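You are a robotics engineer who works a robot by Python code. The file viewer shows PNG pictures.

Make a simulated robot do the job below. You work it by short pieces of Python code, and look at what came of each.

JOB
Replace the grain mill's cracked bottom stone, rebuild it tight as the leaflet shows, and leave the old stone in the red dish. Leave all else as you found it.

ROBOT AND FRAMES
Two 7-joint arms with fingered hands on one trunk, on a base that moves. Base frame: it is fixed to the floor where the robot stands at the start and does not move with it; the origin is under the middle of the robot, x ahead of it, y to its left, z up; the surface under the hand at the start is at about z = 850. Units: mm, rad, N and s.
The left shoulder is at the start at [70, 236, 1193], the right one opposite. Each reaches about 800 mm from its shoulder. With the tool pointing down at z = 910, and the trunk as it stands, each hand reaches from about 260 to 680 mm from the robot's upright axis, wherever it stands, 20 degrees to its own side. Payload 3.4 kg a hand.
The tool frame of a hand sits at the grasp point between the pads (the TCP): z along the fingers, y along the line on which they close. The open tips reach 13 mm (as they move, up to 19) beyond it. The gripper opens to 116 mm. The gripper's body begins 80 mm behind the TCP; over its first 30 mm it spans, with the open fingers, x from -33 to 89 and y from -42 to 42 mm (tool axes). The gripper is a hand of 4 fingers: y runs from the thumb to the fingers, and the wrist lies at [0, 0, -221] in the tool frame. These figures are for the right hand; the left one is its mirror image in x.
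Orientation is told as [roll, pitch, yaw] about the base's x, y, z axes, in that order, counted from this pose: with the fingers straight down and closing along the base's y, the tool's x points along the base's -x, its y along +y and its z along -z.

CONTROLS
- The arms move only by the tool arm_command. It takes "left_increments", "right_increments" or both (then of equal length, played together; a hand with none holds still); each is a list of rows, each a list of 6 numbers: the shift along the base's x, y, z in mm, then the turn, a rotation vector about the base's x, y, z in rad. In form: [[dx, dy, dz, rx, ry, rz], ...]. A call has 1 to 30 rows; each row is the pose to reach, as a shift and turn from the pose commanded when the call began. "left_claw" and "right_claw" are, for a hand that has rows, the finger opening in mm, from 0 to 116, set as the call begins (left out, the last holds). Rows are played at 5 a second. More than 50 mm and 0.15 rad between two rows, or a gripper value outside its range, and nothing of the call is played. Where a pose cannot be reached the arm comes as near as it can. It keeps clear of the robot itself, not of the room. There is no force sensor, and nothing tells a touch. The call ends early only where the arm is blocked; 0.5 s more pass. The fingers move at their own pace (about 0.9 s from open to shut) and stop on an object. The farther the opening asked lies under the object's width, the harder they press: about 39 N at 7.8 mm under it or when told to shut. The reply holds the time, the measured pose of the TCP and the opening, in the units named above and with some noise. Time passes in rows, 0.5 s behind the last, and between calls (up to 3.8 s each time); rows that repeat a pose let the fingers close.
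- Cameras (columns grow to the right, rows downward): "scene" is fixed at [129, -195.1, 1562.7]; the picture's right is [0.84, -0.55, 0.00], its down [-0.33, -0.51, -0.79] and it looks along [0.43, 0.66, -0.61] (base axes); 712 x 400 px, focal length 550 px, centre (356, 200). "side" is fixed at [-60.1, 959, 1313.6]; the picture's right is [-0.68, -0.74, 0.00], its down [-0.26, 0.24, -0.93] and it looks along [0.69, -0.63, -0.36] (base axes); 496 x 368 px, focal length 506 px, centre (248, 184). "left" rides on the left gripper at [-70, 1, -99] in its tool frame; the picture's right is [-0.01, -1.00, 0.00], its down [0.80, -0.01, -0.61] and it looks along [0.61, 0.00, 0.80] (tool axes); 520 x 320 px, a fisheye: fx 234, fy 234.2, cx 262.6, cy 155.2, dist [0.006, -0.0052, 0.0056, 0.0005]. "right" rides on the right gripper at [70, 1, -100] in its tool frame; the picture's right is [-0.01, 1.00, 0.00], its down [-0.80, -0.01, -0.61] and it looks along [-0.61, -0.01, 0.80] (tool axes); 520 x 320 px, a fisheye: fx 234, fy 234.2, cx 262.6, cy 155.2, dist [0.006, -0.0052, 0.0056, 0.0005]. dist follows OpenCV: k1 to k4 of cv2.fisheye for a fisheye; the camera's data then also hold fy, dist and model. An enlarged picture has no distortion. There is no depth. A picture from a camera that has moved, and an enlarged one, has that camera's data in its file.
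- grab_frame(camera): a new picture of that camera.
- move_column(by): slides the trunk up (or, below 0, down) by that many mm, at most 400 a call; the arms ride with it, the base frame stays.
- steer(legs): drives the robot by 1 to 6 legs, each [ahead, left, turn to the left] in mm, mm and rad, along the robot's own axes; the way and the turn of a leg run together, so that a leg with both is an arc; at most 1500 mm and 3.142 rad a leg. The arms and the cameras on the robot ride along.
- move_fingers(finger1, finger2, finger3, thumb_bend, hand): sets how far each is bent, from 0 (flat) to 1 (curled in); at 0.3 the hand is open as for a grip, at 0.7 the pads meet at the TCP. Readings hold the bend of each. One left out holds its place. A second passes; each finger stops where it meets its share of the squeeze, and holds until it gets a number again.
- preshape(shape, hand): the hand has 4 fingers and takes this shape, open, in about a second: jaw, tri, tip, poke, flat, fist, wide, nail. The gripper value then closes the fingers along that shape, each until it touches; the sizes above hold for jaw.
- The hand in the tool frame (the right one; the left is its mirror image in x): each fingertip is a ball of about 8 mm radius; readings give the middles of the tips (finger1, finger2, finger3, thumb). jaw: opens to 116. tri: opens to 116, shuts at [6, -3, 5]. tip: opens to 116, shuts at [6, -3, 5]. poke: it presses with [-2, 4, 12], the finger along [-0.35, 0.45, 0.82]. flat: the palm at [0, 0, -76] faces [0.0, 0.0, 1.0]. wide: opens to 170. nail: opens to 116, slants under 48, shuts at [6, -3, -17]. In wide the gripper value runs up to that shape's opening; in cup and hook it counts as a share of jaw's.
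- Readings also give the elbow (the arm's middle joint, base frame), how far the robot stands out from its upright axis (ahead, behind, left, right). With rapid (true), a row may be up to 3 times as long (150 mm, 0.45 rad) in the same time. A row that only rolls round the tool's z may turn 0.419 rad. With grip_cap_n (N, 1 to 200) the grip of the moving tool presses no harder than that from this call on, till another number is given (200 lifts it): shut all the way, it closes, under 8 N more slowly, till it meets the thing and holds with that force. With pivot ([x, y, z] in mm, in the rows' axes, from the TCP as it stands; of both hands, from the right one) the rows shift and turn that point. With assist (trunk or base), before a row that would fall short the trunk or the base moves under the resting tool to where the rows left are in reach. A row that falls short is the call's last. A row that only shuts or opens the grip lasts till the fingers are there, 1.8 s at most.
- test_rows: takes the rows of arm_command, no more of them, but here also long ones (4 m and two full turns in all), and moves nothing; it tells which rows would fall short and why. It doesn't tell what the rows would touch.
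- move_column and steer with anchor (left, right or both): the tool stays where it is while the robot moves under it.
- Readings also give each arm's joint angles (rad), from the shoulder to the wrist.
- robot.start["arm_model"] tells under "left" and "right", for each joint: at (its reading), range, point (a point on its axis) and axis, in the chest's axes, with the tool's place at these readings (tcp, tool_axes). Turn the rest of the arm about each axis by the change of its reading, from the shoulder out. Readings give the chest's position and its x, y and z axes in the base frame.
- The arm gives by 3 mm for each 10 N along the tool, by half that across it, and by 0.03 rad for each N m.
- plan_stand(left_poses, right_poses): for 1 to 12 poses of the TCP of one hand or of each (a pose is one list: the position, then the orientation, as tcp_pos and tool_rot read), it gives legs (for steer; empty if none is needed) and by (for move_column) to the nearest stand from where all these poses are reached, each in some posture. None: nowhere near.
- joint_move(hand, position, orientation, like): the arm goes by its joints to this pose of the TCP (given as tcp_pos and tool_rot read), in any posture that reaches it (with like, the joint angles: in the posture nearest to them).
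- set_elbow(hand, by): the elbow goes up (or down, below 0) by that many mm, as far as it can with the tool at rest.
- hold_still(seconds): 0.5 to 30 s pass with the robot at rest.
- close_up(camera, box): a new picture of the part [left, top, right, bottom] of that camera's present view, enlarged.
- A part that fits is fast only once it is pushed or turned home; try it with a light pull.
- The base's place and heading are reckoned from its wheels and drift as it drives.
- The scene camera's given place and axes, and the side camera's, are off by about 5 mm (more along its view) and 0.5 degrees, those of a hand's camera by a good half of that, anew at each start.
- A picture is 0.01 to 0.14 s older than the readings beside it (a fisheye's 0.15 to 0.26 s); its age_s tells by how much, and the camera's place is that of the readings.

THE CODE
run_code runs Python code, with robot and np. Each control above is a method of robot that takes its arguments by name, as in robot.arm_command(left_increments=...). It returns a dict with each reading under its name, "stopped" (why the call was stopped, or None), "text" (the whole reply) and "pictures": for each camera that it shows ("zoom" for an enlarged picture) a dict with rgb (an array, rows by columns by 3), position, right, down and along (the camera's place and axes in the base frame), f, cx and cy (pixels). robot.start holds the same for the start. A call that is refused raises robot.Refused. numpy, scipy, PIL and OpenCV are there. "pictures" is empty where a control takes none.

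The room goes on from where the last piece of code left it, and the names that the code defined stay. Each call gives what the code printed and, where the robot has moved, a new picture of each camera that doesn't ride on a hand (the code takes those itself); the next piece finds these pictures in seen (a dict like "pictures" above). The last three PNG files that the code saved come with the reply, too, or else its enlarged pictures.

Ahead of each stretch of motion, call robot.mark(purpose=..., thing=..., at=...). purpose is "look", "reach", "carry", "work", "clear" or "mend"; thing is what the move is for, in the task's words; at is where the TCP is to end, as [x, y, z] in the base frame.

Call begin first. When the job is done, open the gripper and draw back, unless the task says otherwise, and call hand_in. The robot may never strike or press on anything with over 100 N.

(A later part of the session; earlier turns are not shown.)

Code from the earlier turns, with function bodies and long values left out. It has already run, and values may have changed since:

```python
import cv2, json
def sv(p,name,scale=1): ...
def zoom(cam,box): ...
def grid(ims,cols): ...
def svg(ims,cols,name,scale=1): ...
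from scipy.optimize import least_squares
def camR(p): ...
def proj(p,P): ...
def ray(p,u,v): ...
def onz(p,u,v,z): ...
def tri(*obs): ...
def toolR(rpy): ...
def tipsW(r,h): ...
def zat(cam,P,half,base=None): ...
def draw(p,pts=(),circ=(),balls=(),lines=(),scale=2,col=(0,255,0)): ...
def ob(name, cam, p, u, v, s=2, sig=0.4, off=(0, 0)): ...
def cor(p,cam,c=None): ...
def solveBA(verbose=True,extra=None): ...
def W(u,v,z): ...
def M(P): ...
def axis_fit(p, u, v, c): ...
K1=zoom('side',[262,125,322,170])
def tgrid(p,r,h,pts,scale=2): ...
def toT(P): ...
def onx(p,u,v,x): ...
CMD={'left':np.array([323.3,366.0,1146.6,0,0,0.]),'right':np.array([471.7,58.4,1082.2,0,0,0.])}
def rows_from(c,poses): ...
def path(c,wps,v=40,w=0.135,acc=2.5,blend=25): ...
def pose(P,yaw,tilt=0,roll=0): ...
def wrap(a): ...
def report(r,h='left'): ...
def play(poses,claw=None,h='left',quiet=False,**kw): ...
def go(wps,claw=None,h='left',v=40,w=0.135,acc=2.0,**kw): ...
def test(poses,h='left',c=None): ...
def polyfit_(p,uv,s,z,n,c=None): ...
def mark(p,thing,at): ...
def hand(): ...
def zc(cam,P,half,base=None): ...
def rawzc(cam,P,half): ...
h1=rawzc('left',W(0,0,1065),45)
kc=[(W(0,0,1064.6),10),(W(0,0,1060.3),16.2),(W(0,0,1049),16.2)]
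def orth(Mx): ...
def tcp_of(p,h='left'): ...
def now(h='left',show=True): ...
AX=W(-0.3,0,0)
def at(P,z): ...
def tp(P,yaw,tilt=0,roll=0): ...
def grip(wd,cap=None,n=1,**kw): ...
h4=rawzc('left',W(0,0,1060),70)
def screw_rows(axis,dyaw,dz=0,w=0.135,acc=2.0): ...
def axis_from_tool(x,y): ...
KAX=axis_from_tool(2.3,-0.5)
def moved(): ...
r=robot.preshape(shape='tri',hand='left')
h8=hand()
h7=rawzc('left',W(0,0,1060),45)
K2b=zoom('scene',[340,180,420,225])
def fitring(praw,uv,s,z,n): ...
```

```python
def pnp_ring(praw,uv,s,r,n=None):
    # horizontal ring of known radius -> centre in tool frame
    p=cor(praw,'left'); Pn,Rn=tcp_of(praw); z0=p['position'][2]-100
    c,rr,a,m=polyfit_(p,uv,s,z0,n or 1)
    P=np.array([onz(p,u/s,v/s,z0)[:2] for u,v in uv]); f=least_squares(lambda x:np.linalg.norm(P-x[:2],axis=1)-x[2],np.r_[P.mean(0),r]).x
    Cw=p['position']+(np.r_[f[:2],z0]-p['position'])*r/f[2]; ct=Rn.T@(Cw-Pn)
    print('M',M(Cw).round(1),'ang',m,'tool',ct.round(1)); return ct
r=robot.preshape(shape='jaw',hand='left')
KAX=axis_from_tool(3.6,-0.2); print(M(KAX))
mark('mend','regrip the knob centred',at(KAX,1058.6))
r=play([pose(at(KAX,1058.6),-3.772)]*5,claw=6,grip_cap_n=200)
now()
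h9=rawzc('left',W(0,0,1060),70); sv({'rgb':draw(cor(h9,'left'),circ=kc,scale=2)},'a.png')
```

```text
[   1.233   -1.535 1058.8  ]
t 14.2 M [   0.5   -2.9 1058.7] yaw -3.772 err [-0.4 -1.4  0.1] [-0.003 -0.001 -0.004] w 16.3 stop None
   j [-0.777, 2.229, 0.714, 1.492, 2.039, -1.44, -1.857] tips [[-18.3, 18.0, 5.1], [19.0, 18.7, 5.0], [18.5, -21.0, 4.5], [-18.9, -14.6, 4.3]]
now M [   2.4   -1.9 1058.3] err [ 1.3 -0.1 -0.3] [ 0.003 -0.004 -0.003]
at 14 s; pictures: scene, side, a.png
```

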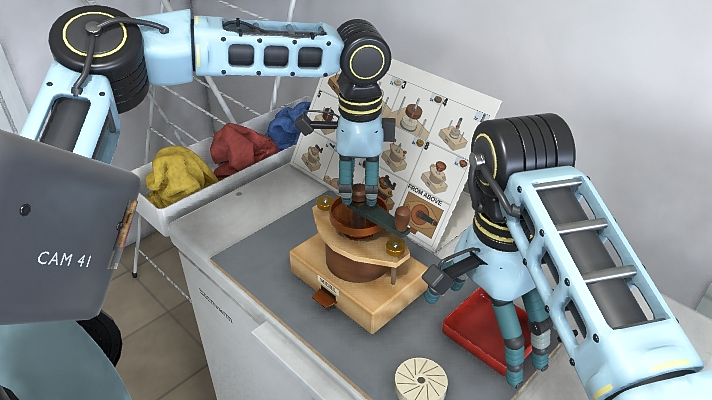

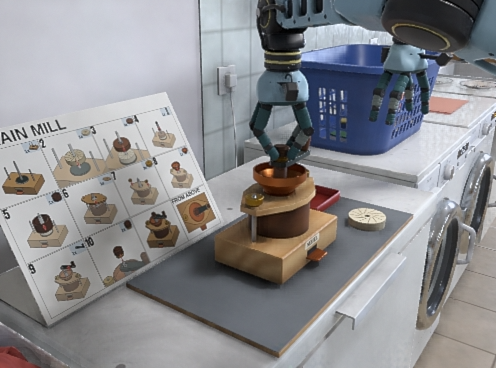

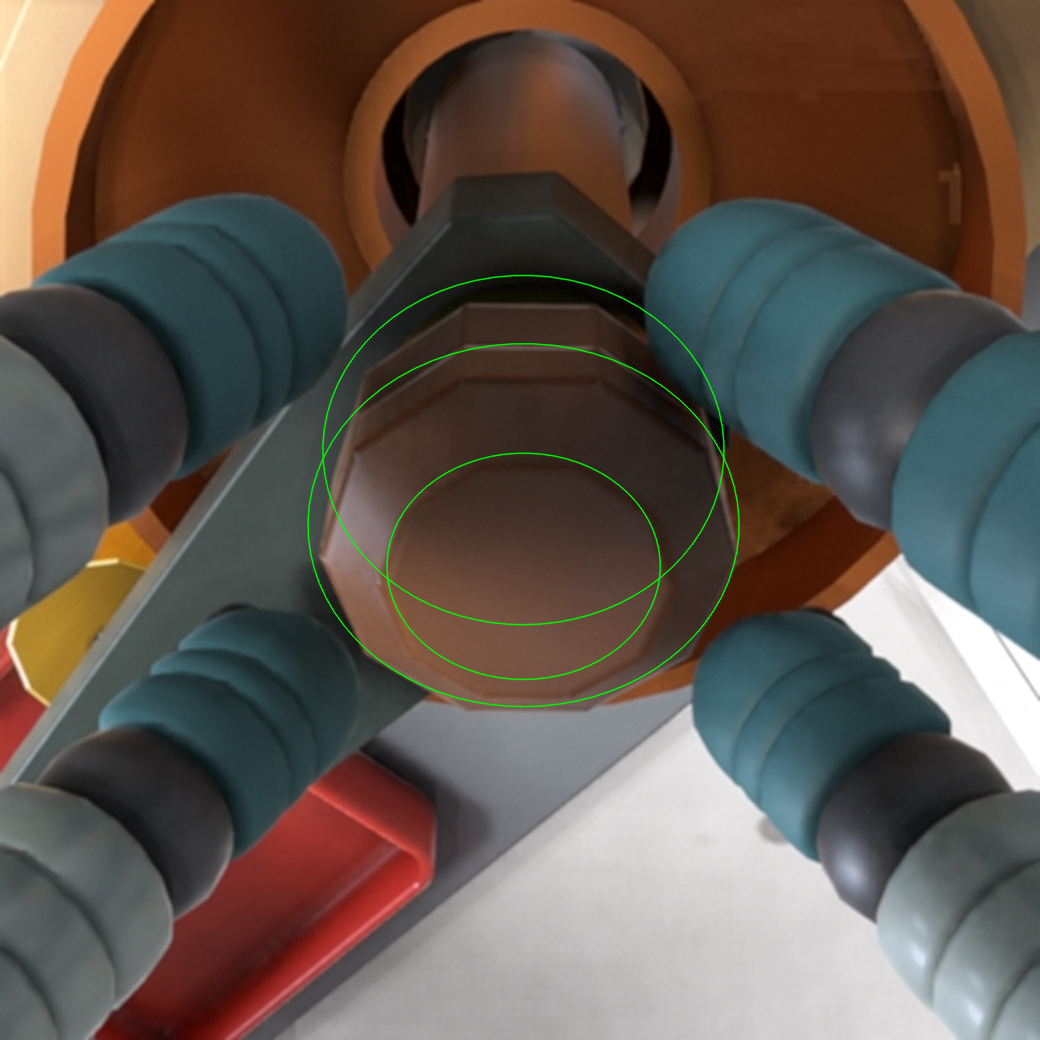

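```python
r=play([CMD['left']]*2)
now()
h9=rawzc('left',W(0,0,1060),70); sv({'rgb':draw(cor(h9,'left'),circ=kc,scale=2)},'a.png')
```

```text
t 15.3 M [   0.4   -1.1 1057.1] yaw -3.772 err [-0.9  0.3 -1.5] [-0.005 -0.    -0.004] w 6.4 stop None
   j [-0.777, 2.227, 0.712, 1.496, 2.039, -1.438, -1.855] tips [[-19.2, 9.0, 4.4], [19.6, 8.3, 3.4], [18.5, -8.5, 3.5], [-19.2, -9.2, 4.6]]
now M [   1.   -2. 1057.] err [-0.1 -0.5 -1.6] [ 0.005 -0.003 -0.004]
at 15 s; pictures: scene, side, a.png
```

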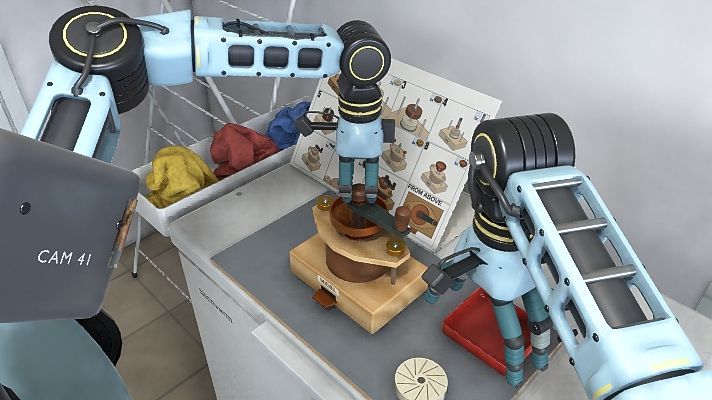

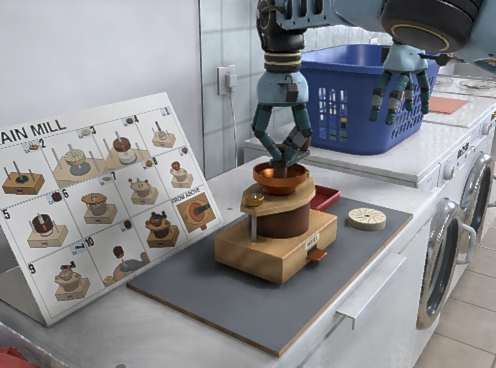

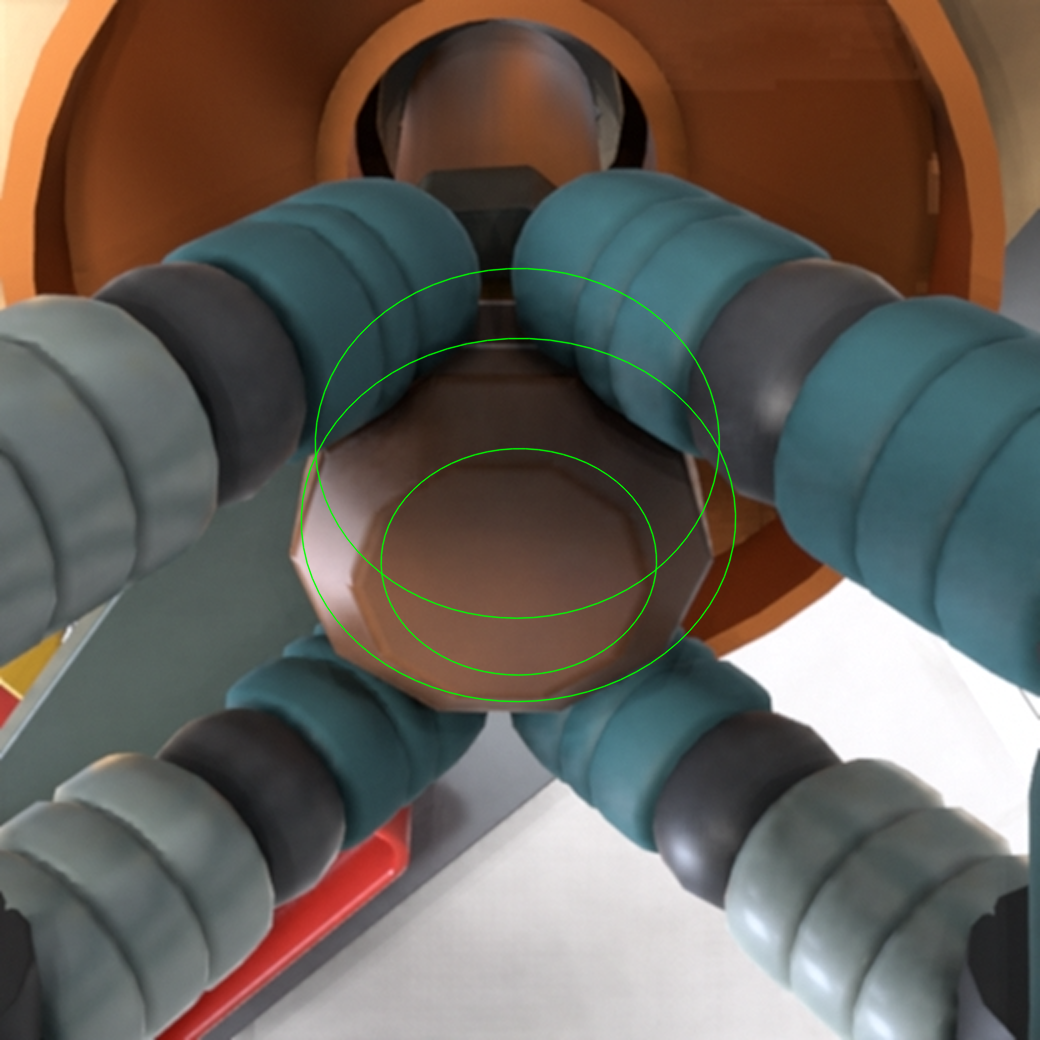

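```python
mark('work','unscrew the knob',CMD['left'])
def roll(dyaw,w=0.36,dz=0,**kw):
    c=CMD['left'].copy(); c[5]+=dyaw; c[2]+=dz
    return go([c],w=w,acc=2.0,**kw)
r=roll(2.2,w=0.3)
now()
h9=rawzc('left',W(0,0,1060),70); sv({'rgb':draw(cor(h9,'left'),circ=kc,scale=2)},'a.png')
sv(zoom('side',[262,125,322,170]),'b.png',2.5); moved()
```

```text
t 18.0 M [   1.6   -2.6 1058.1] yaw -1.572 err [ 0.6 -0.9 -0.5] [-0.005  0.002  0.005] w 6.4 stop None
   j [-0.656, 2.346, 0.483, 1.492, 2.203, -1.333, 0.286] tips [[-19.2, 9.5, 4.5], [19.0, 10.0, 3.2], [18.5, -11.4, 4.5], [-18.6, -10.0, 3.6]]
now M [   0.1    0.1 1057.9] err [-1.5  1.4 -0.7] [0.001 0.004 0.005]
base shift px (0.5 mm each) [(0, 0, 1.0), (0, 0, 1.0), (0, 0, 1.0)]
at 18 s; pictures: scene, side, a.png, b.png
```

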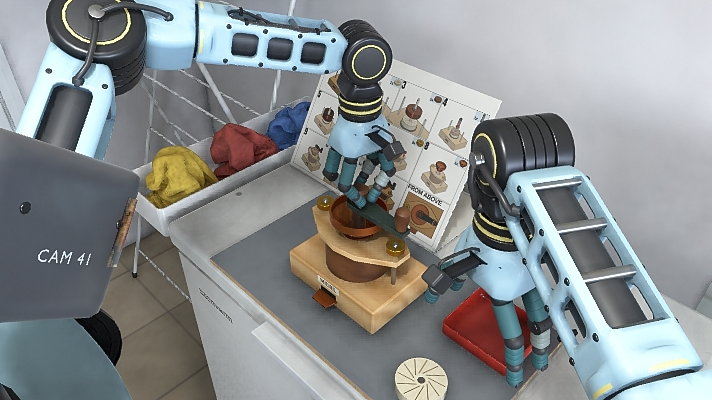

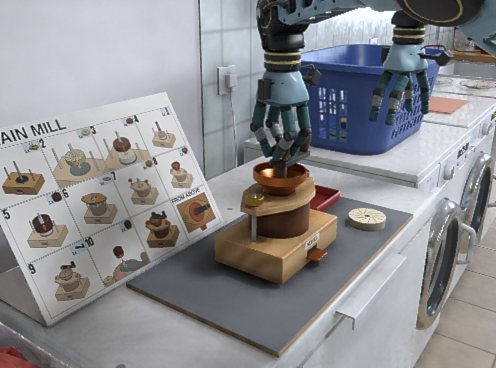

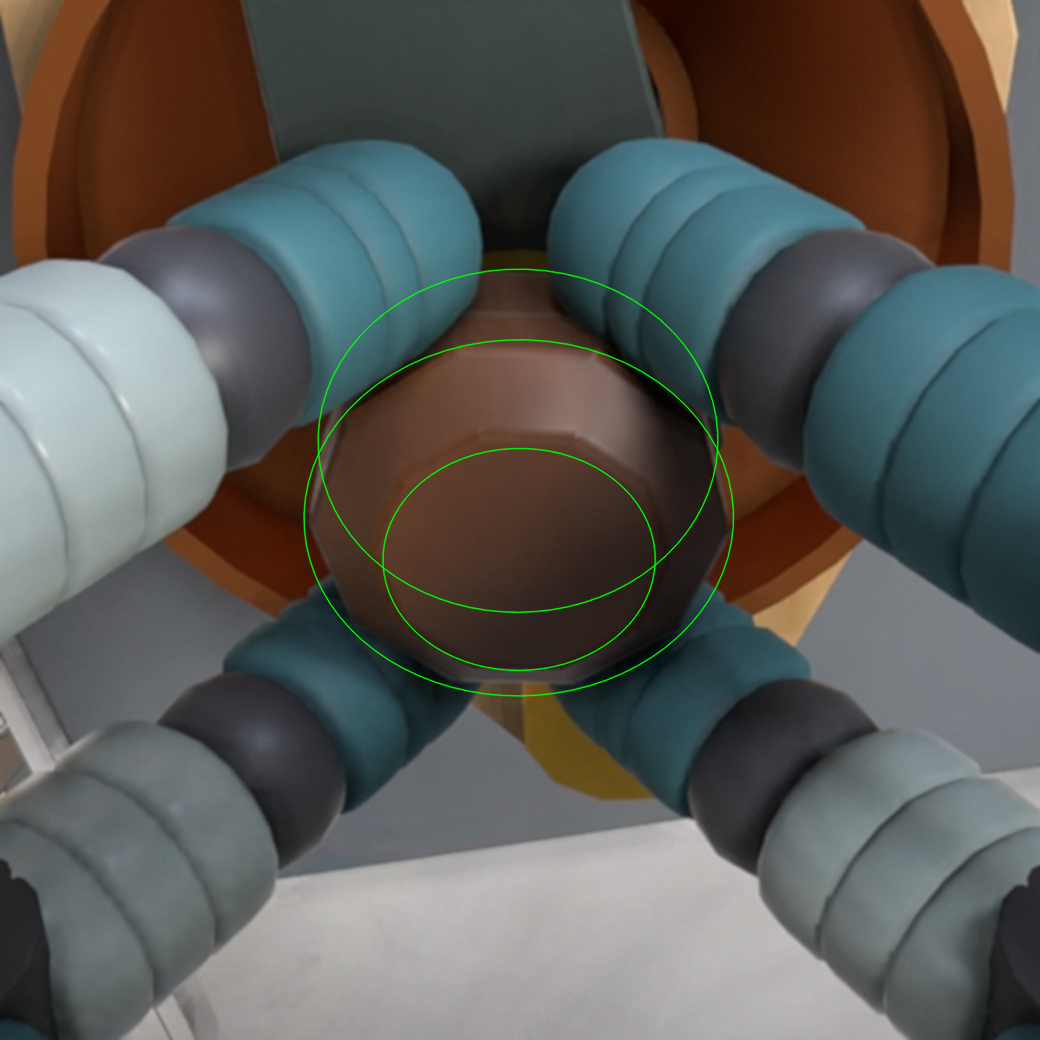

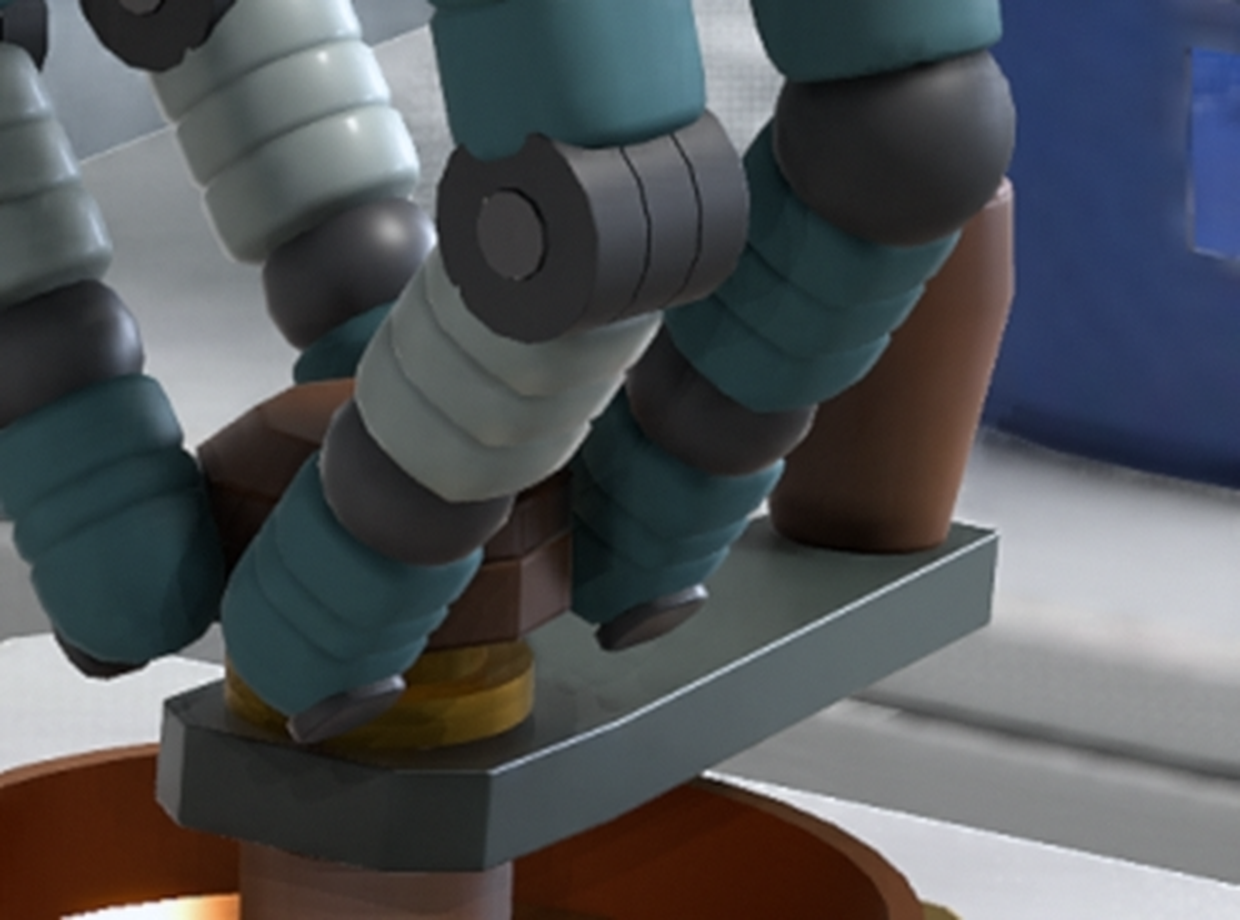

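```python
try:
    r=roll(0.97-CMD['left'][5],w=0.38,dz=1.5)
except robot.Refused as e:
    print('refused',e)
    r=roll(0.97-CMD['left'][5],w=0.38)
now()
def kview(): return zoom('side',[268,135,296,165])
KV=[kview()]
svg([KV[0]['rgb']],1,'a.png',2.5); moved()
h9=rawzc('left',W(0,0,1060),70); sv({'rgb':draw(cor(h9,'left'),circ=kc,scale=2)},'b.png')
```

```text
t 20.4 M [   1.3   -1.9 1059.2] yaw 0.970 err [ 0.1 -0.3 -0.9] [ 0.001 -0.003 -0.003] w 5.6 stop None
   j [-0.63, 2.377, 0.431, 1.497, 2.241, -1.306, 2.801] tips [[-18.3, 10.8, 3.5], [19.4, 11.0, 3.3], [18.6, -9.8, 3.1], [-19.0, -9.2, 3.7]]
now M [   0.1   -3.7 1059.1] err [-0.7 -2.4 -1. ] [-0.     0.002 -0.004]
base shift px (0.5 mm each) [(0, 0, 1.0), (0, 0, 1.0), (0, -1, 1.0)]
at 20 s; pictures: scene, side, a.png, b.png
```

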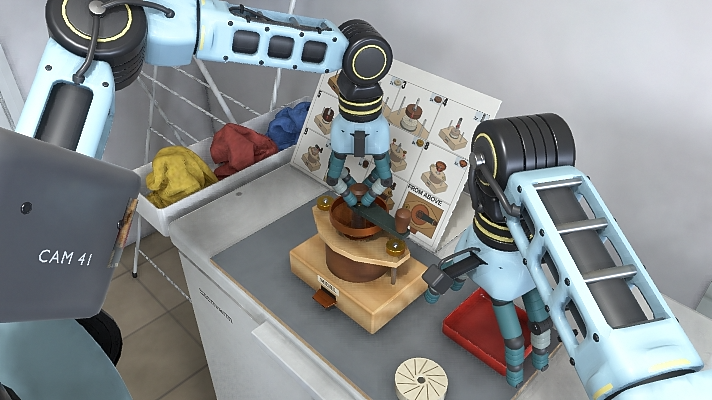

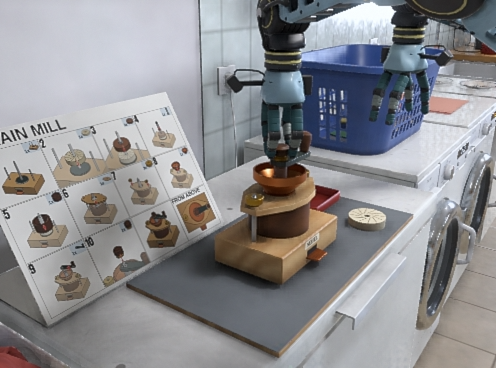

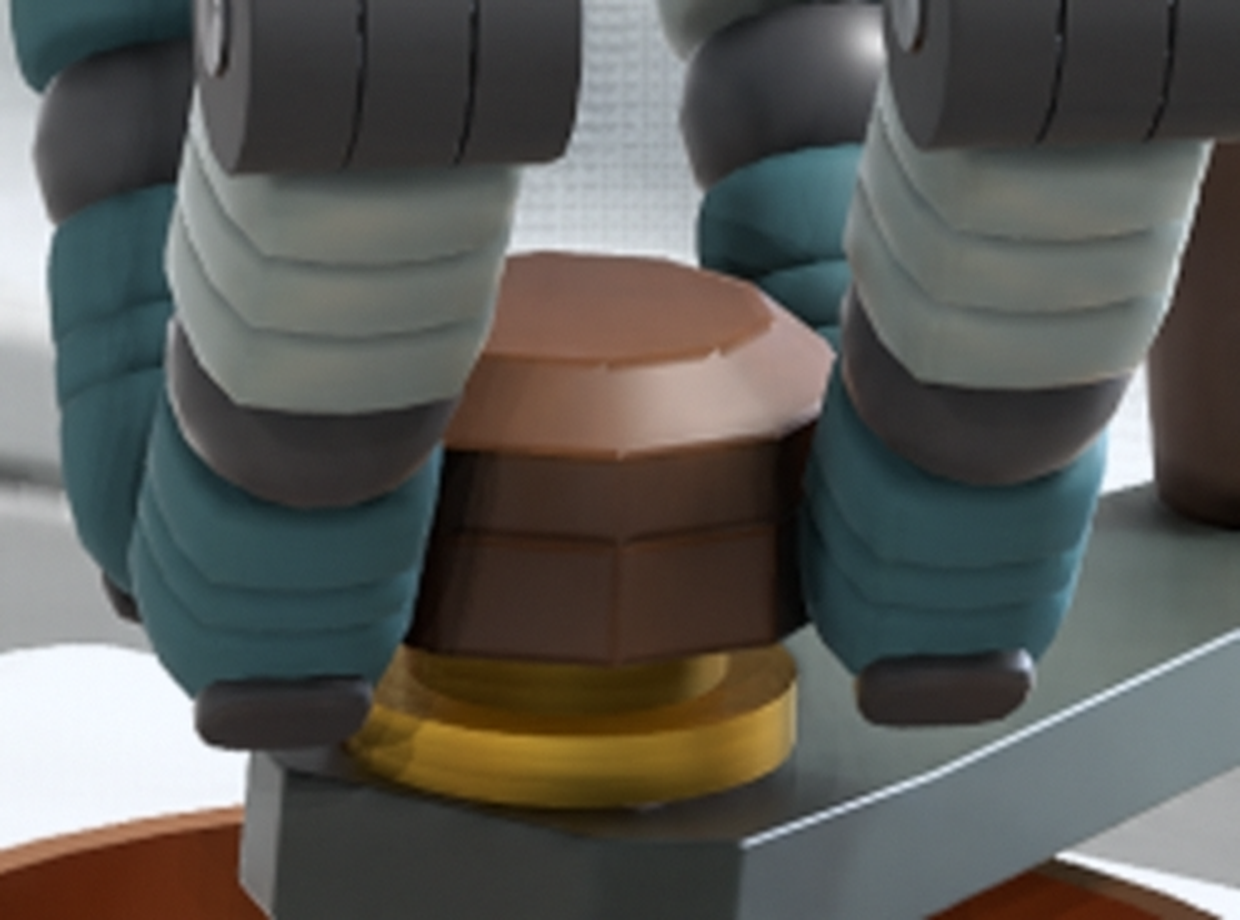

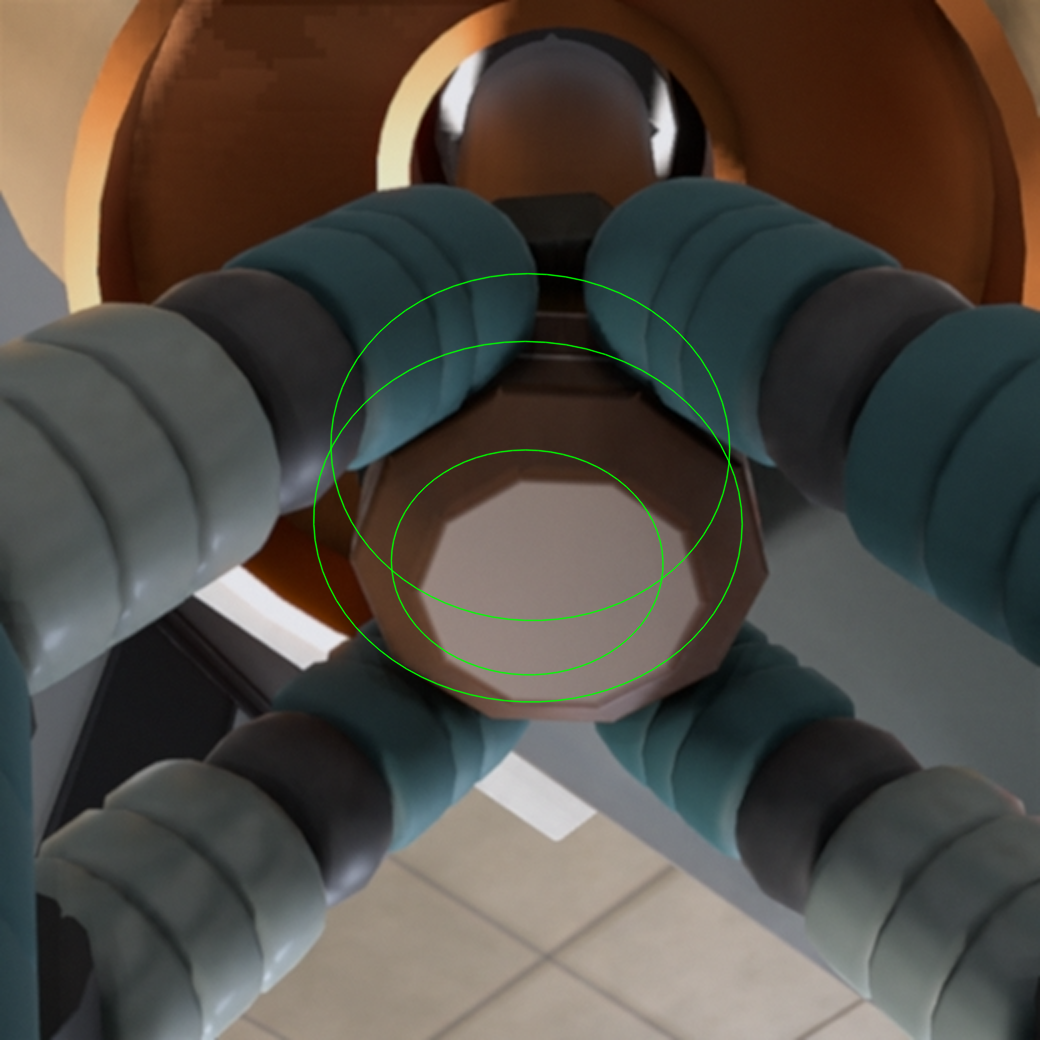

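```python
def brass_z(p,axis,r,z0,span=(-6,22)):
    q=cor(p,'side'); d=q['position'][:2]-axis[:2]; d/=np.linalg.norm(d)
    zs=np.arange(z0+span[0],z0+span[1],0.05); out=[]
    im=p['rgb'].astype(np.float32)
    for a in (-0.15,0,0.15):
        e=np.array([d[0]*np.cos(a)-d[1]*np.sin(a),d[0]*np.sin(a)+d[1]*np.cos(a)])
        uv=proj(q,np.c_[np.tile(axis[:2]+r*e,(len(zs),1)),zs])-0.5
        c=cv2.remap(im,uv[:,0].astype(np.float32)[None],uv[:,1].astype(np.float32)[None],cv2.INTER_LINEAR)[0]
        y=(c[:,1]-c[:,2])/(c.sum(1)+30); k=np.where(y>0.17)[0]
        out.append(zs[k[0]] if len(k) else np.nan)
    return round(float(np.nanmedian(out)),2)
print(brass_z(K1,AX,13,1040),brass_z(KV[0],AX,13,1040))
YA,YB=0.97-np.radians(324),0.97
def hold_roll(yaw,z,claw,w=0.40,**kw):
    c=CMD['left'].copy(); e=c.copy(); e[5]=yaw; e[2]=z
    return play([c]+path(c,[e],w=w,acc=1.5),claw=claw,quiet=True,**kw)
def unscrew_cycle(zg,rise,wd=6,wo=24,ya=None,yb=None):
    hold_roll(YA if ya is None else ya,zg,wo)
    r=hold_roll(YB if yb is None else yb,zg+rise,wd)
    return r
zk=brass_z(KV[0],AX,13,1040); ZK0=brass_z(K1,AX,13,1040); TURN=[0.7+2.2+2.542]
for i in range(2):
    r=unscrew_cycle(1059.0+(zk-ZK0),2.2); report(r)
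    KV.append(kview()); zk=brass_z(KV[-1],AX,13,1040); print('rise',zk-ZK0)
    now()
svg([k['rgb'] for k in KV[-2:]],2,'a.png',1.5); moved()
```

```text
1040.3 1040.95
t 30.5 M [   0.6   -3.  1061. ] yaw 0.970 err [-0.3 -1.5 -0.9] [-0.    -0.002 -0.003] w 6.3 stop None
   j [-0.63, 2.368, 0.445, 1.496, 2.234, -1.319, 2.805] tips [[-18.7, 12.1, 4.6], [19.0, 12.7, 5.4], [18.5, -11.1, 4.3], [-18.6, -11.0, 4.9]]
rise 1.900000000000091
now M [  -0.4   -1.8 1061.5] err [-1.6 -0.6 -0.3] [-0.    -0.001 -0.005]
t 40.4 M [  -0.1   -3.5 1062.3] yaw 0.970 err [-0.9 -2.2 -0.8] [0.003 0.003 0.001] w 6.0 stop None
   j [-0.632, 2.377, 0.442, 1.489, 2.239, -1.321, 2.805] tips [[-19.2, 12.5, 5.6], [19.3, 12.7, 4.7], [19.4, -10.2, 4.5], [-18.9, -11.1, 4.8]]
rise 3.25
now M [   0.1   -2.9 1062.2] err [-0.8 -1.5 -0.9] [0.005 0.002 0.001]
base shift px (0.5 mm each) [(0, 0, 0.99), (0, 0, 1.0), (0, -3, 0.99)]
at 40 s; pictures: scene, side, a.png
```

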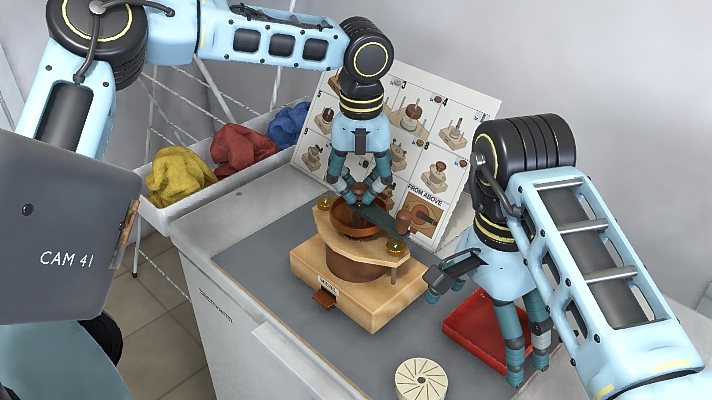

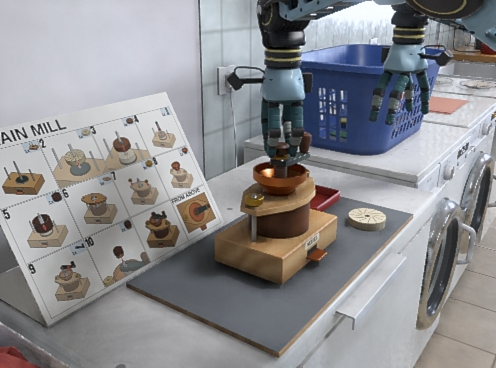

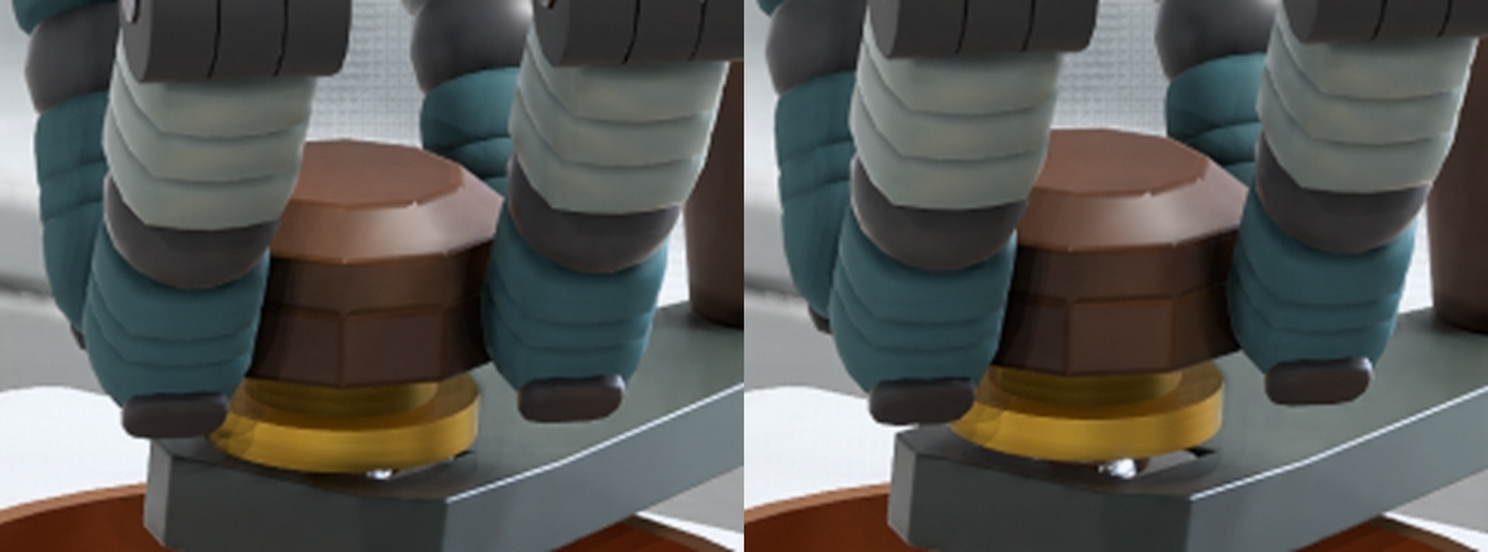

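```python
def gray(p): return cv2.cvtColor(p['rgb'],cv2.COLOR_RGB2GRAY).astype(np.float32)
def zstrip(p,axis,r,zs,angs=np.linspace(-0.3,0.3,13),cam='side'):
    q=cor(p,cam); d=q['position'][:2]-axis[:2]; d/=np.linalg.norm(d); im=p['rgb'].astype(np.float32); o=[]
    for a in angs:
        e=np.array([d[0]*np.cos(a)-d[1]*np.sin(a),d[0]*np.sin(a)+d[1]*np.cos(a)])
        uv=proj(q,np.c_[np.tile(axis[:2]+r*e,(len(zs),1)),zs])-0.5
        o.append(cv2.remap(im,uv[:,0].astype(np.float32)[None],uv[:,1].astype(np.float32)[None],cv2.INTER_LINEAR)[0])
    return np.mean(o,0)
def zshift(p0,p1,axis,r,zlo,zhi,rng=(-3,8),cam='side'):
    zs=np.arange(zlo,zhi,0.05); a=np.gradient(zstrip(p0,axis,r,zs,cam=cam),axis=0); best=[]
    zz=np.arange(zlo+rng[0],zhi+rng[1],0.05); b=np.gradient(zstrip(p1,axis,r,zz,cam=cam),axis=0)
    for k in range(len(zz)-len(zs)):
        s=b[k:k+len(zs)]; best.append((a*s).sum()/np.sqrt((a*a).sum()*(s*s).sum()))
    k=int(np.argmax(best)); return round(rng[0]+k*0.05,2),round(float(best[k]),2)
print([zshift(KV[0],k,AX,15,1044,1073) for k in KV], zshift(K1,KV[0],AX,15,1043,1072))
RISE=1.05+zshift(KV[0],KV[-1],AX,15,1044,1073)[0]
def kview(): return zoom('side',[266,130,298,164])
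for i in range(3):
    r=unscrew_cycle(1059.0+RISE,2.4); report(r)
    KV.append(kview()); d,q=zshift(KV[-2],KV[-1],AX,15,1043+RISE,1071+RISE); RISE+=d; print('step',d,q,'rise',RISE)
    if abs(d-1.125)>0.35: break
svg([k['rgb'] for k in KV[-2:]],2,'a.png',1.5); moved()
```

```text
[(0.0, 1.0), (1.1, 0.98), (2.2, 0.96)] (1.1, 0.93)
t 49.5 M [  -0.4   -1.5 1064.7] yaw 0.970 err [-1.6 -0.3  0. ] [-0.003 -0.001 -0.003] w 5.8 stop None
   j [-0.632, 2.363, 0.454, 1.491, 2.232, -1.328, 2.803] tips [[-18.6, 11.3, 4.1], [18.6, 10.7, 5.3], [19.0, -11.7, 5.0], [-19.1, -9.7, 4.4]]
step 3.8 0.93 rise 7.05
base shift px (0.5 mm each) [(0, 0, 0.99), (0, 0, 1.0), (0, -4, 0.99)]
at 50 s; pictures: scene, side, a.png
```

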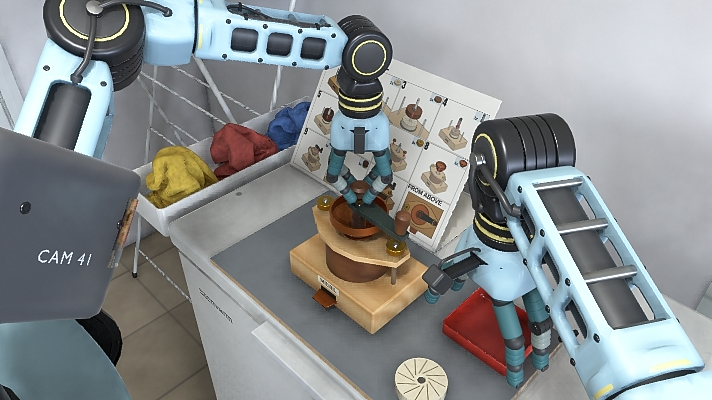

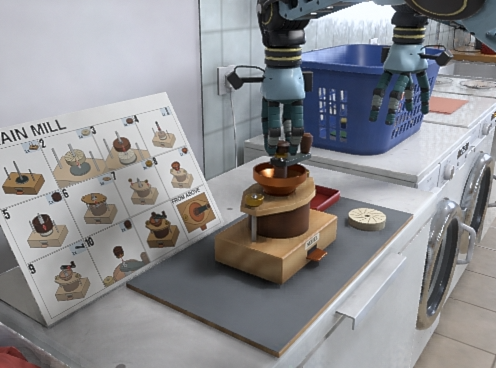

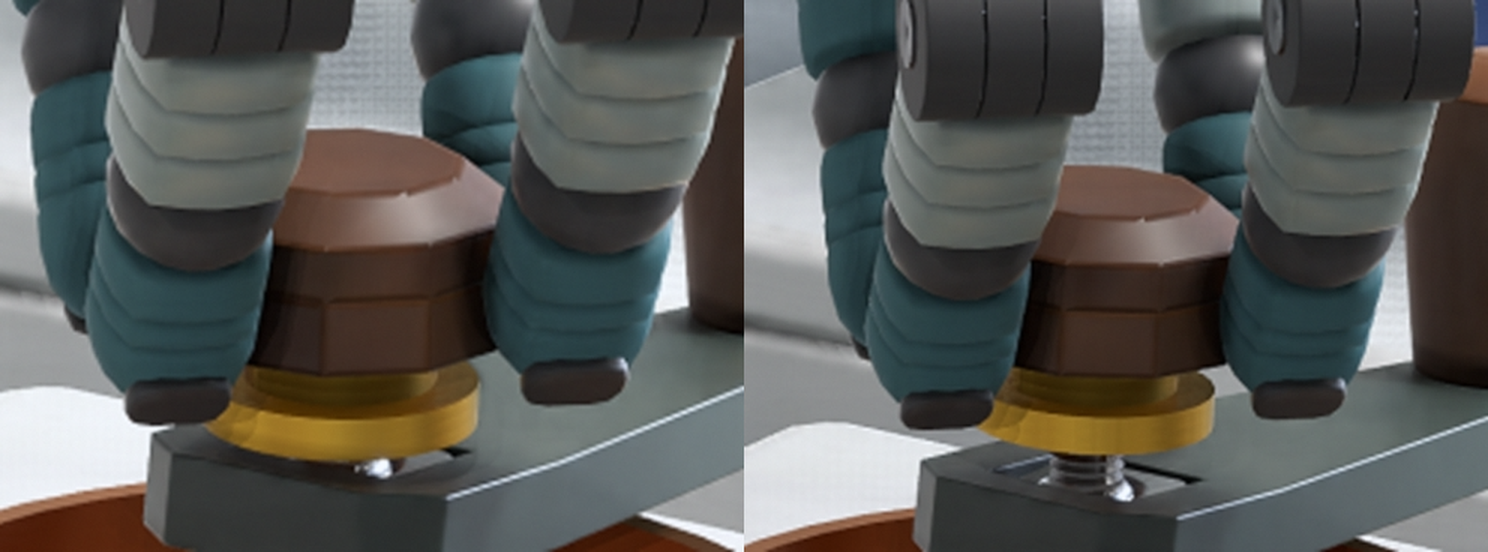

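```python
PK=W(-125,-115,859)
mark('carry','knob to a free place on the mat',at(PK,877))
c=CMD['left'].copy(); c[2]=1092
r=go([c],v=12)
a=zoom('side',[258,118,322,166]); b=zc('scene',W(0,-20,1060),28)
sv(a,'a.png',2.5); sv(b,'b.png',2)
KUP=a; KUPs=b
test([pose(W(-125,-115,1092),0.215),pose(W(-125,-115,877),0.215),pose(W(-50,-392,1000),-2.927),pose(W(-50,-392,865),-2.927),pose(W(-90,300,1000),-1.356),pose(W(-90,300,890),-1.356),pose(W(-10,295,865),-1.356),pose(W(-50,309,865),-2.927)])
```

```text
t 51.8 M [  -0.5   -4.  1091.2] yaw 0.970 err [-1.2 -2.7 -0.8] [-0.005 -0.002 -0.005] w 5.8 stop None
   j [-0.602, 2.381, 0.473, 1.45, 2.257, -1.393, 2.786] tips [[-18.6, 11.3, 4.1], [18.6, 10.7, 5.3], [19.0, -11.7, 5.0], [-19.1, -9.7, 4.4]]
left hand would fall short: row 3, 4, 5 (row 3: joint 2, 7 at its end (1 is at the shoulder); short by 287.0 mm and 2.897 rad; another posture of the arm reaches the last pose; with assist the robot looks for a place from which the rows are in reach)
left fingertips at the last pose, as now bent (base frame): [[378.0, 641.0, 861.0], [415.0, 649.0, 860.0], [410.0, 671.0, 860.0], [373.0, 661.0, 861.0]]
at 52 s; pictures: scene, side, a.png, b.png
```

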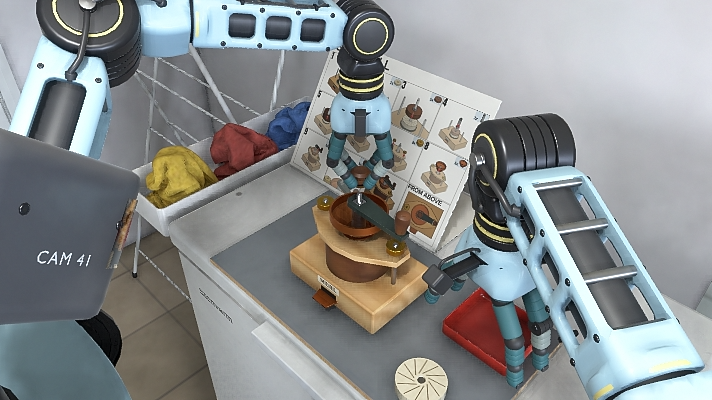

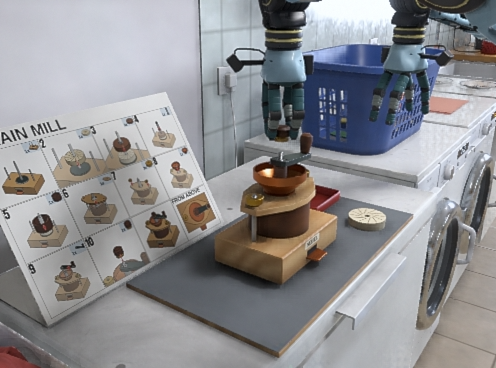

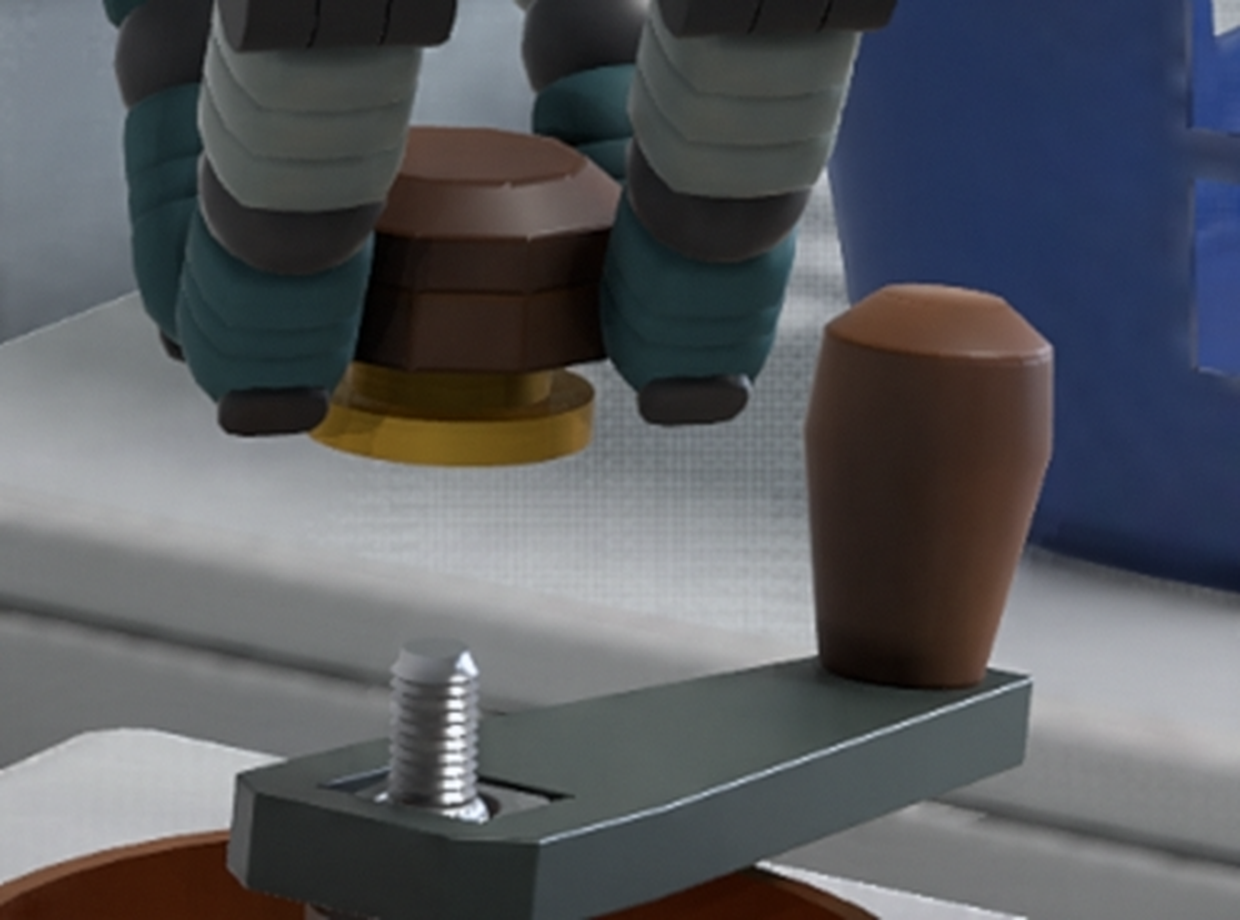

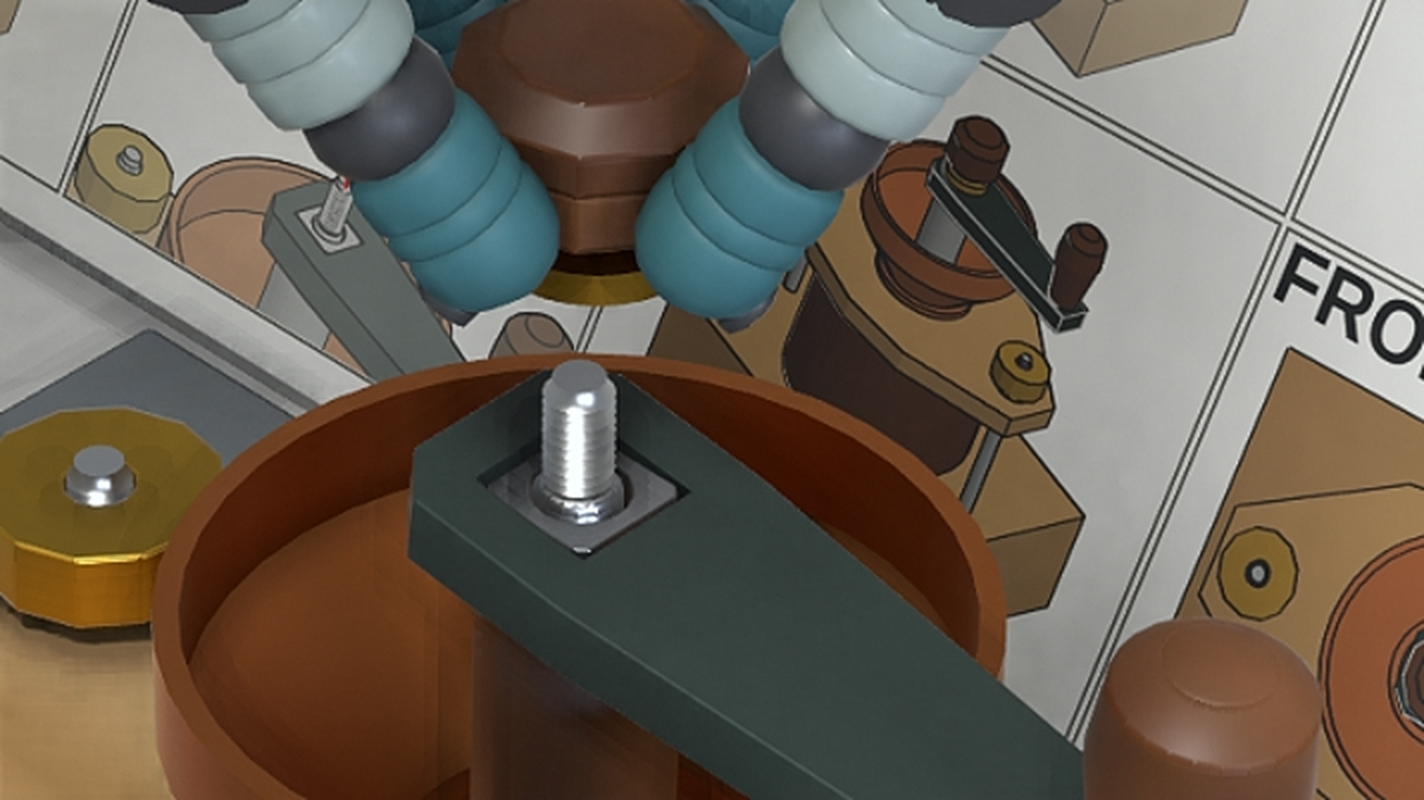

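```python
a=cor(KUP,'side'); b=KUPs
SP=tri((a,436/2.5,647/2.5),(b,579/2,377/2)); print('spindle tip',M(SP[0]),SP[1])
kt=tri((a,462/2.5,156/2.5),(b,600/2,42/2)); print('knob top',M(kt[0]),kt[1],'cmd',M(CMD['left'][:3]))
print('collar',axis_fit(a,594/2.5,436/2.5,kt[0]),axis_fit(a,594/2.5,402/2.5,kt[0]),'bottom z',brass_z(KUP,kt[0],13,1070))
print('crank A',M(tri((a,540/2.5,842/2.5),(b,413/2,481/2))[0]))
for n,x,y in [('hole FL',(478,484),(481,826)),('hole FR',(586,558),(574,797)),('hole BL',(581,431),(316,786))]:
    P,e=tri((a,y[0]/2.5,y[1]/2.5),(b,x[0]/2,x[1]/2)); print(n,M(P),e)
P,e=tri((a,947/2.5,292/2.5),(b,1220/2,675/2)); print('handle',M(P),e)
print('crB',M(onz(a,1032/2.5,677/2.5,1030)))
test([pose(W(-125,-115,1092),0.215),pose(W(-125,-115,877),0.215),pose(W(-100,-300,1000),-1.356),pose(W(-50,-392,1000),-2.927),pose(W(-50,-392,865),-2.927),pose(W(-90,-390,865),-1.356),pose(W(-90,300,1000),-1.356),pose(W(-90,300,890),-1.356),pose(W(-10,295,865),-1.356),pose(W(-50,309,865),-2.927)])
```

```text
spindle tip [  -0.642   -0.757 1053.9  ] [0.1 0.1]
knob top [  -0.547   -3.132 1098.4  ] [0. 0.] cmd [   1.233   -1.535 1092.   ]
collar (12.3, 1073.3) (12.2, 1076.4) bottom z 1074.2
crank A [ -16.889    8.735 1042.3  ]
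hole FL [  -9.589    5.603 1040.7  ] [0.1 0.1]
hole FR [  -9.428  -10.504 1039.2  ] [0.2 0.2]
hole BL [   6.984    5.559 1040.3  ] [1.1 1.1]
handle [  -1.766  -91.514 1066.1  ] [0.5 0.5]
crB [ -12.64   -91.219 1030.   ]
left hand would fall short: row 3, 4, 5, 6, 7 (row 3: the arm would meet the other arm; short by 141.0 mm and 0.995 rad; another posture of the arm reaches the last pose; with assist the robot looks for a place from which the rows are in reach)
left fingertips at the last pose, as now bent (base frame): [[378.0, 641.0, 861.0], [415.0, 649.0, 860.0], [410.0, 671.0, 860.0], [373.0, 661.0, 861.0]]
at 52 s; pictures: scene, side
```

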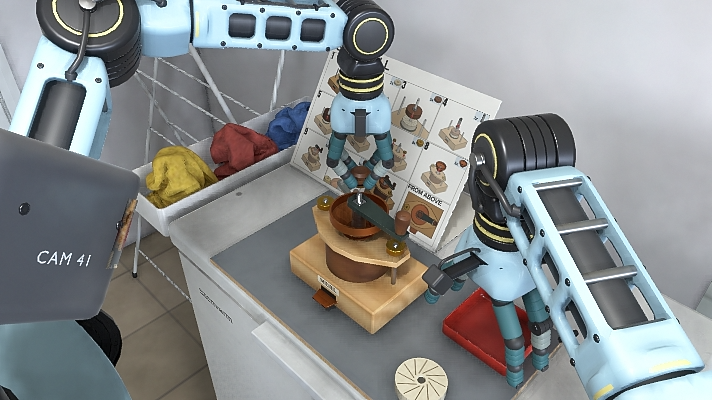

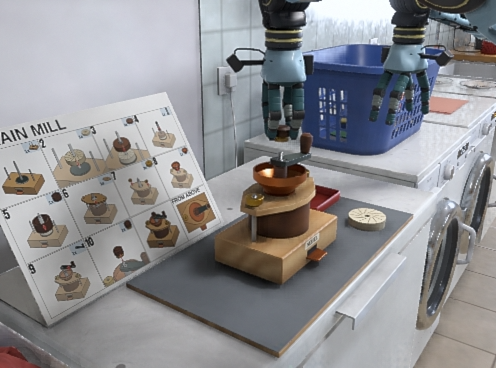

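```python
PK=W(-127,-115,859)
r=go([pose(W(-85,-60,1092),0.45),pose(at(PK,1030),0.215),pose(at(PK,897),0.215),(pose(at(PK,877.6),0.215),7)])
sv(zc('scene',at(PK,875),22),'a.png',2); sv(zc('side',at(PK,875),20),'b.png',2)
```

```text
t 55.3 M [-128.6 -116.1  877.3] yaw 0.215 err [-1.4 -1.4 -0.3] [-0.002 -0.001 -0.   ] w 5.8 stop None
   j [-0.948, 2.435, 0.504, 2.053, 1.772, -0.831, 2.8] tips [[-18.6, 11.3, 4.1], [18.6, 10.7, 5.3], [19.0, -11.7, 5.0], [-18.6, -9.8, 5.1]]
at 55 s; pictures: scene, side, a.png, b.png
```

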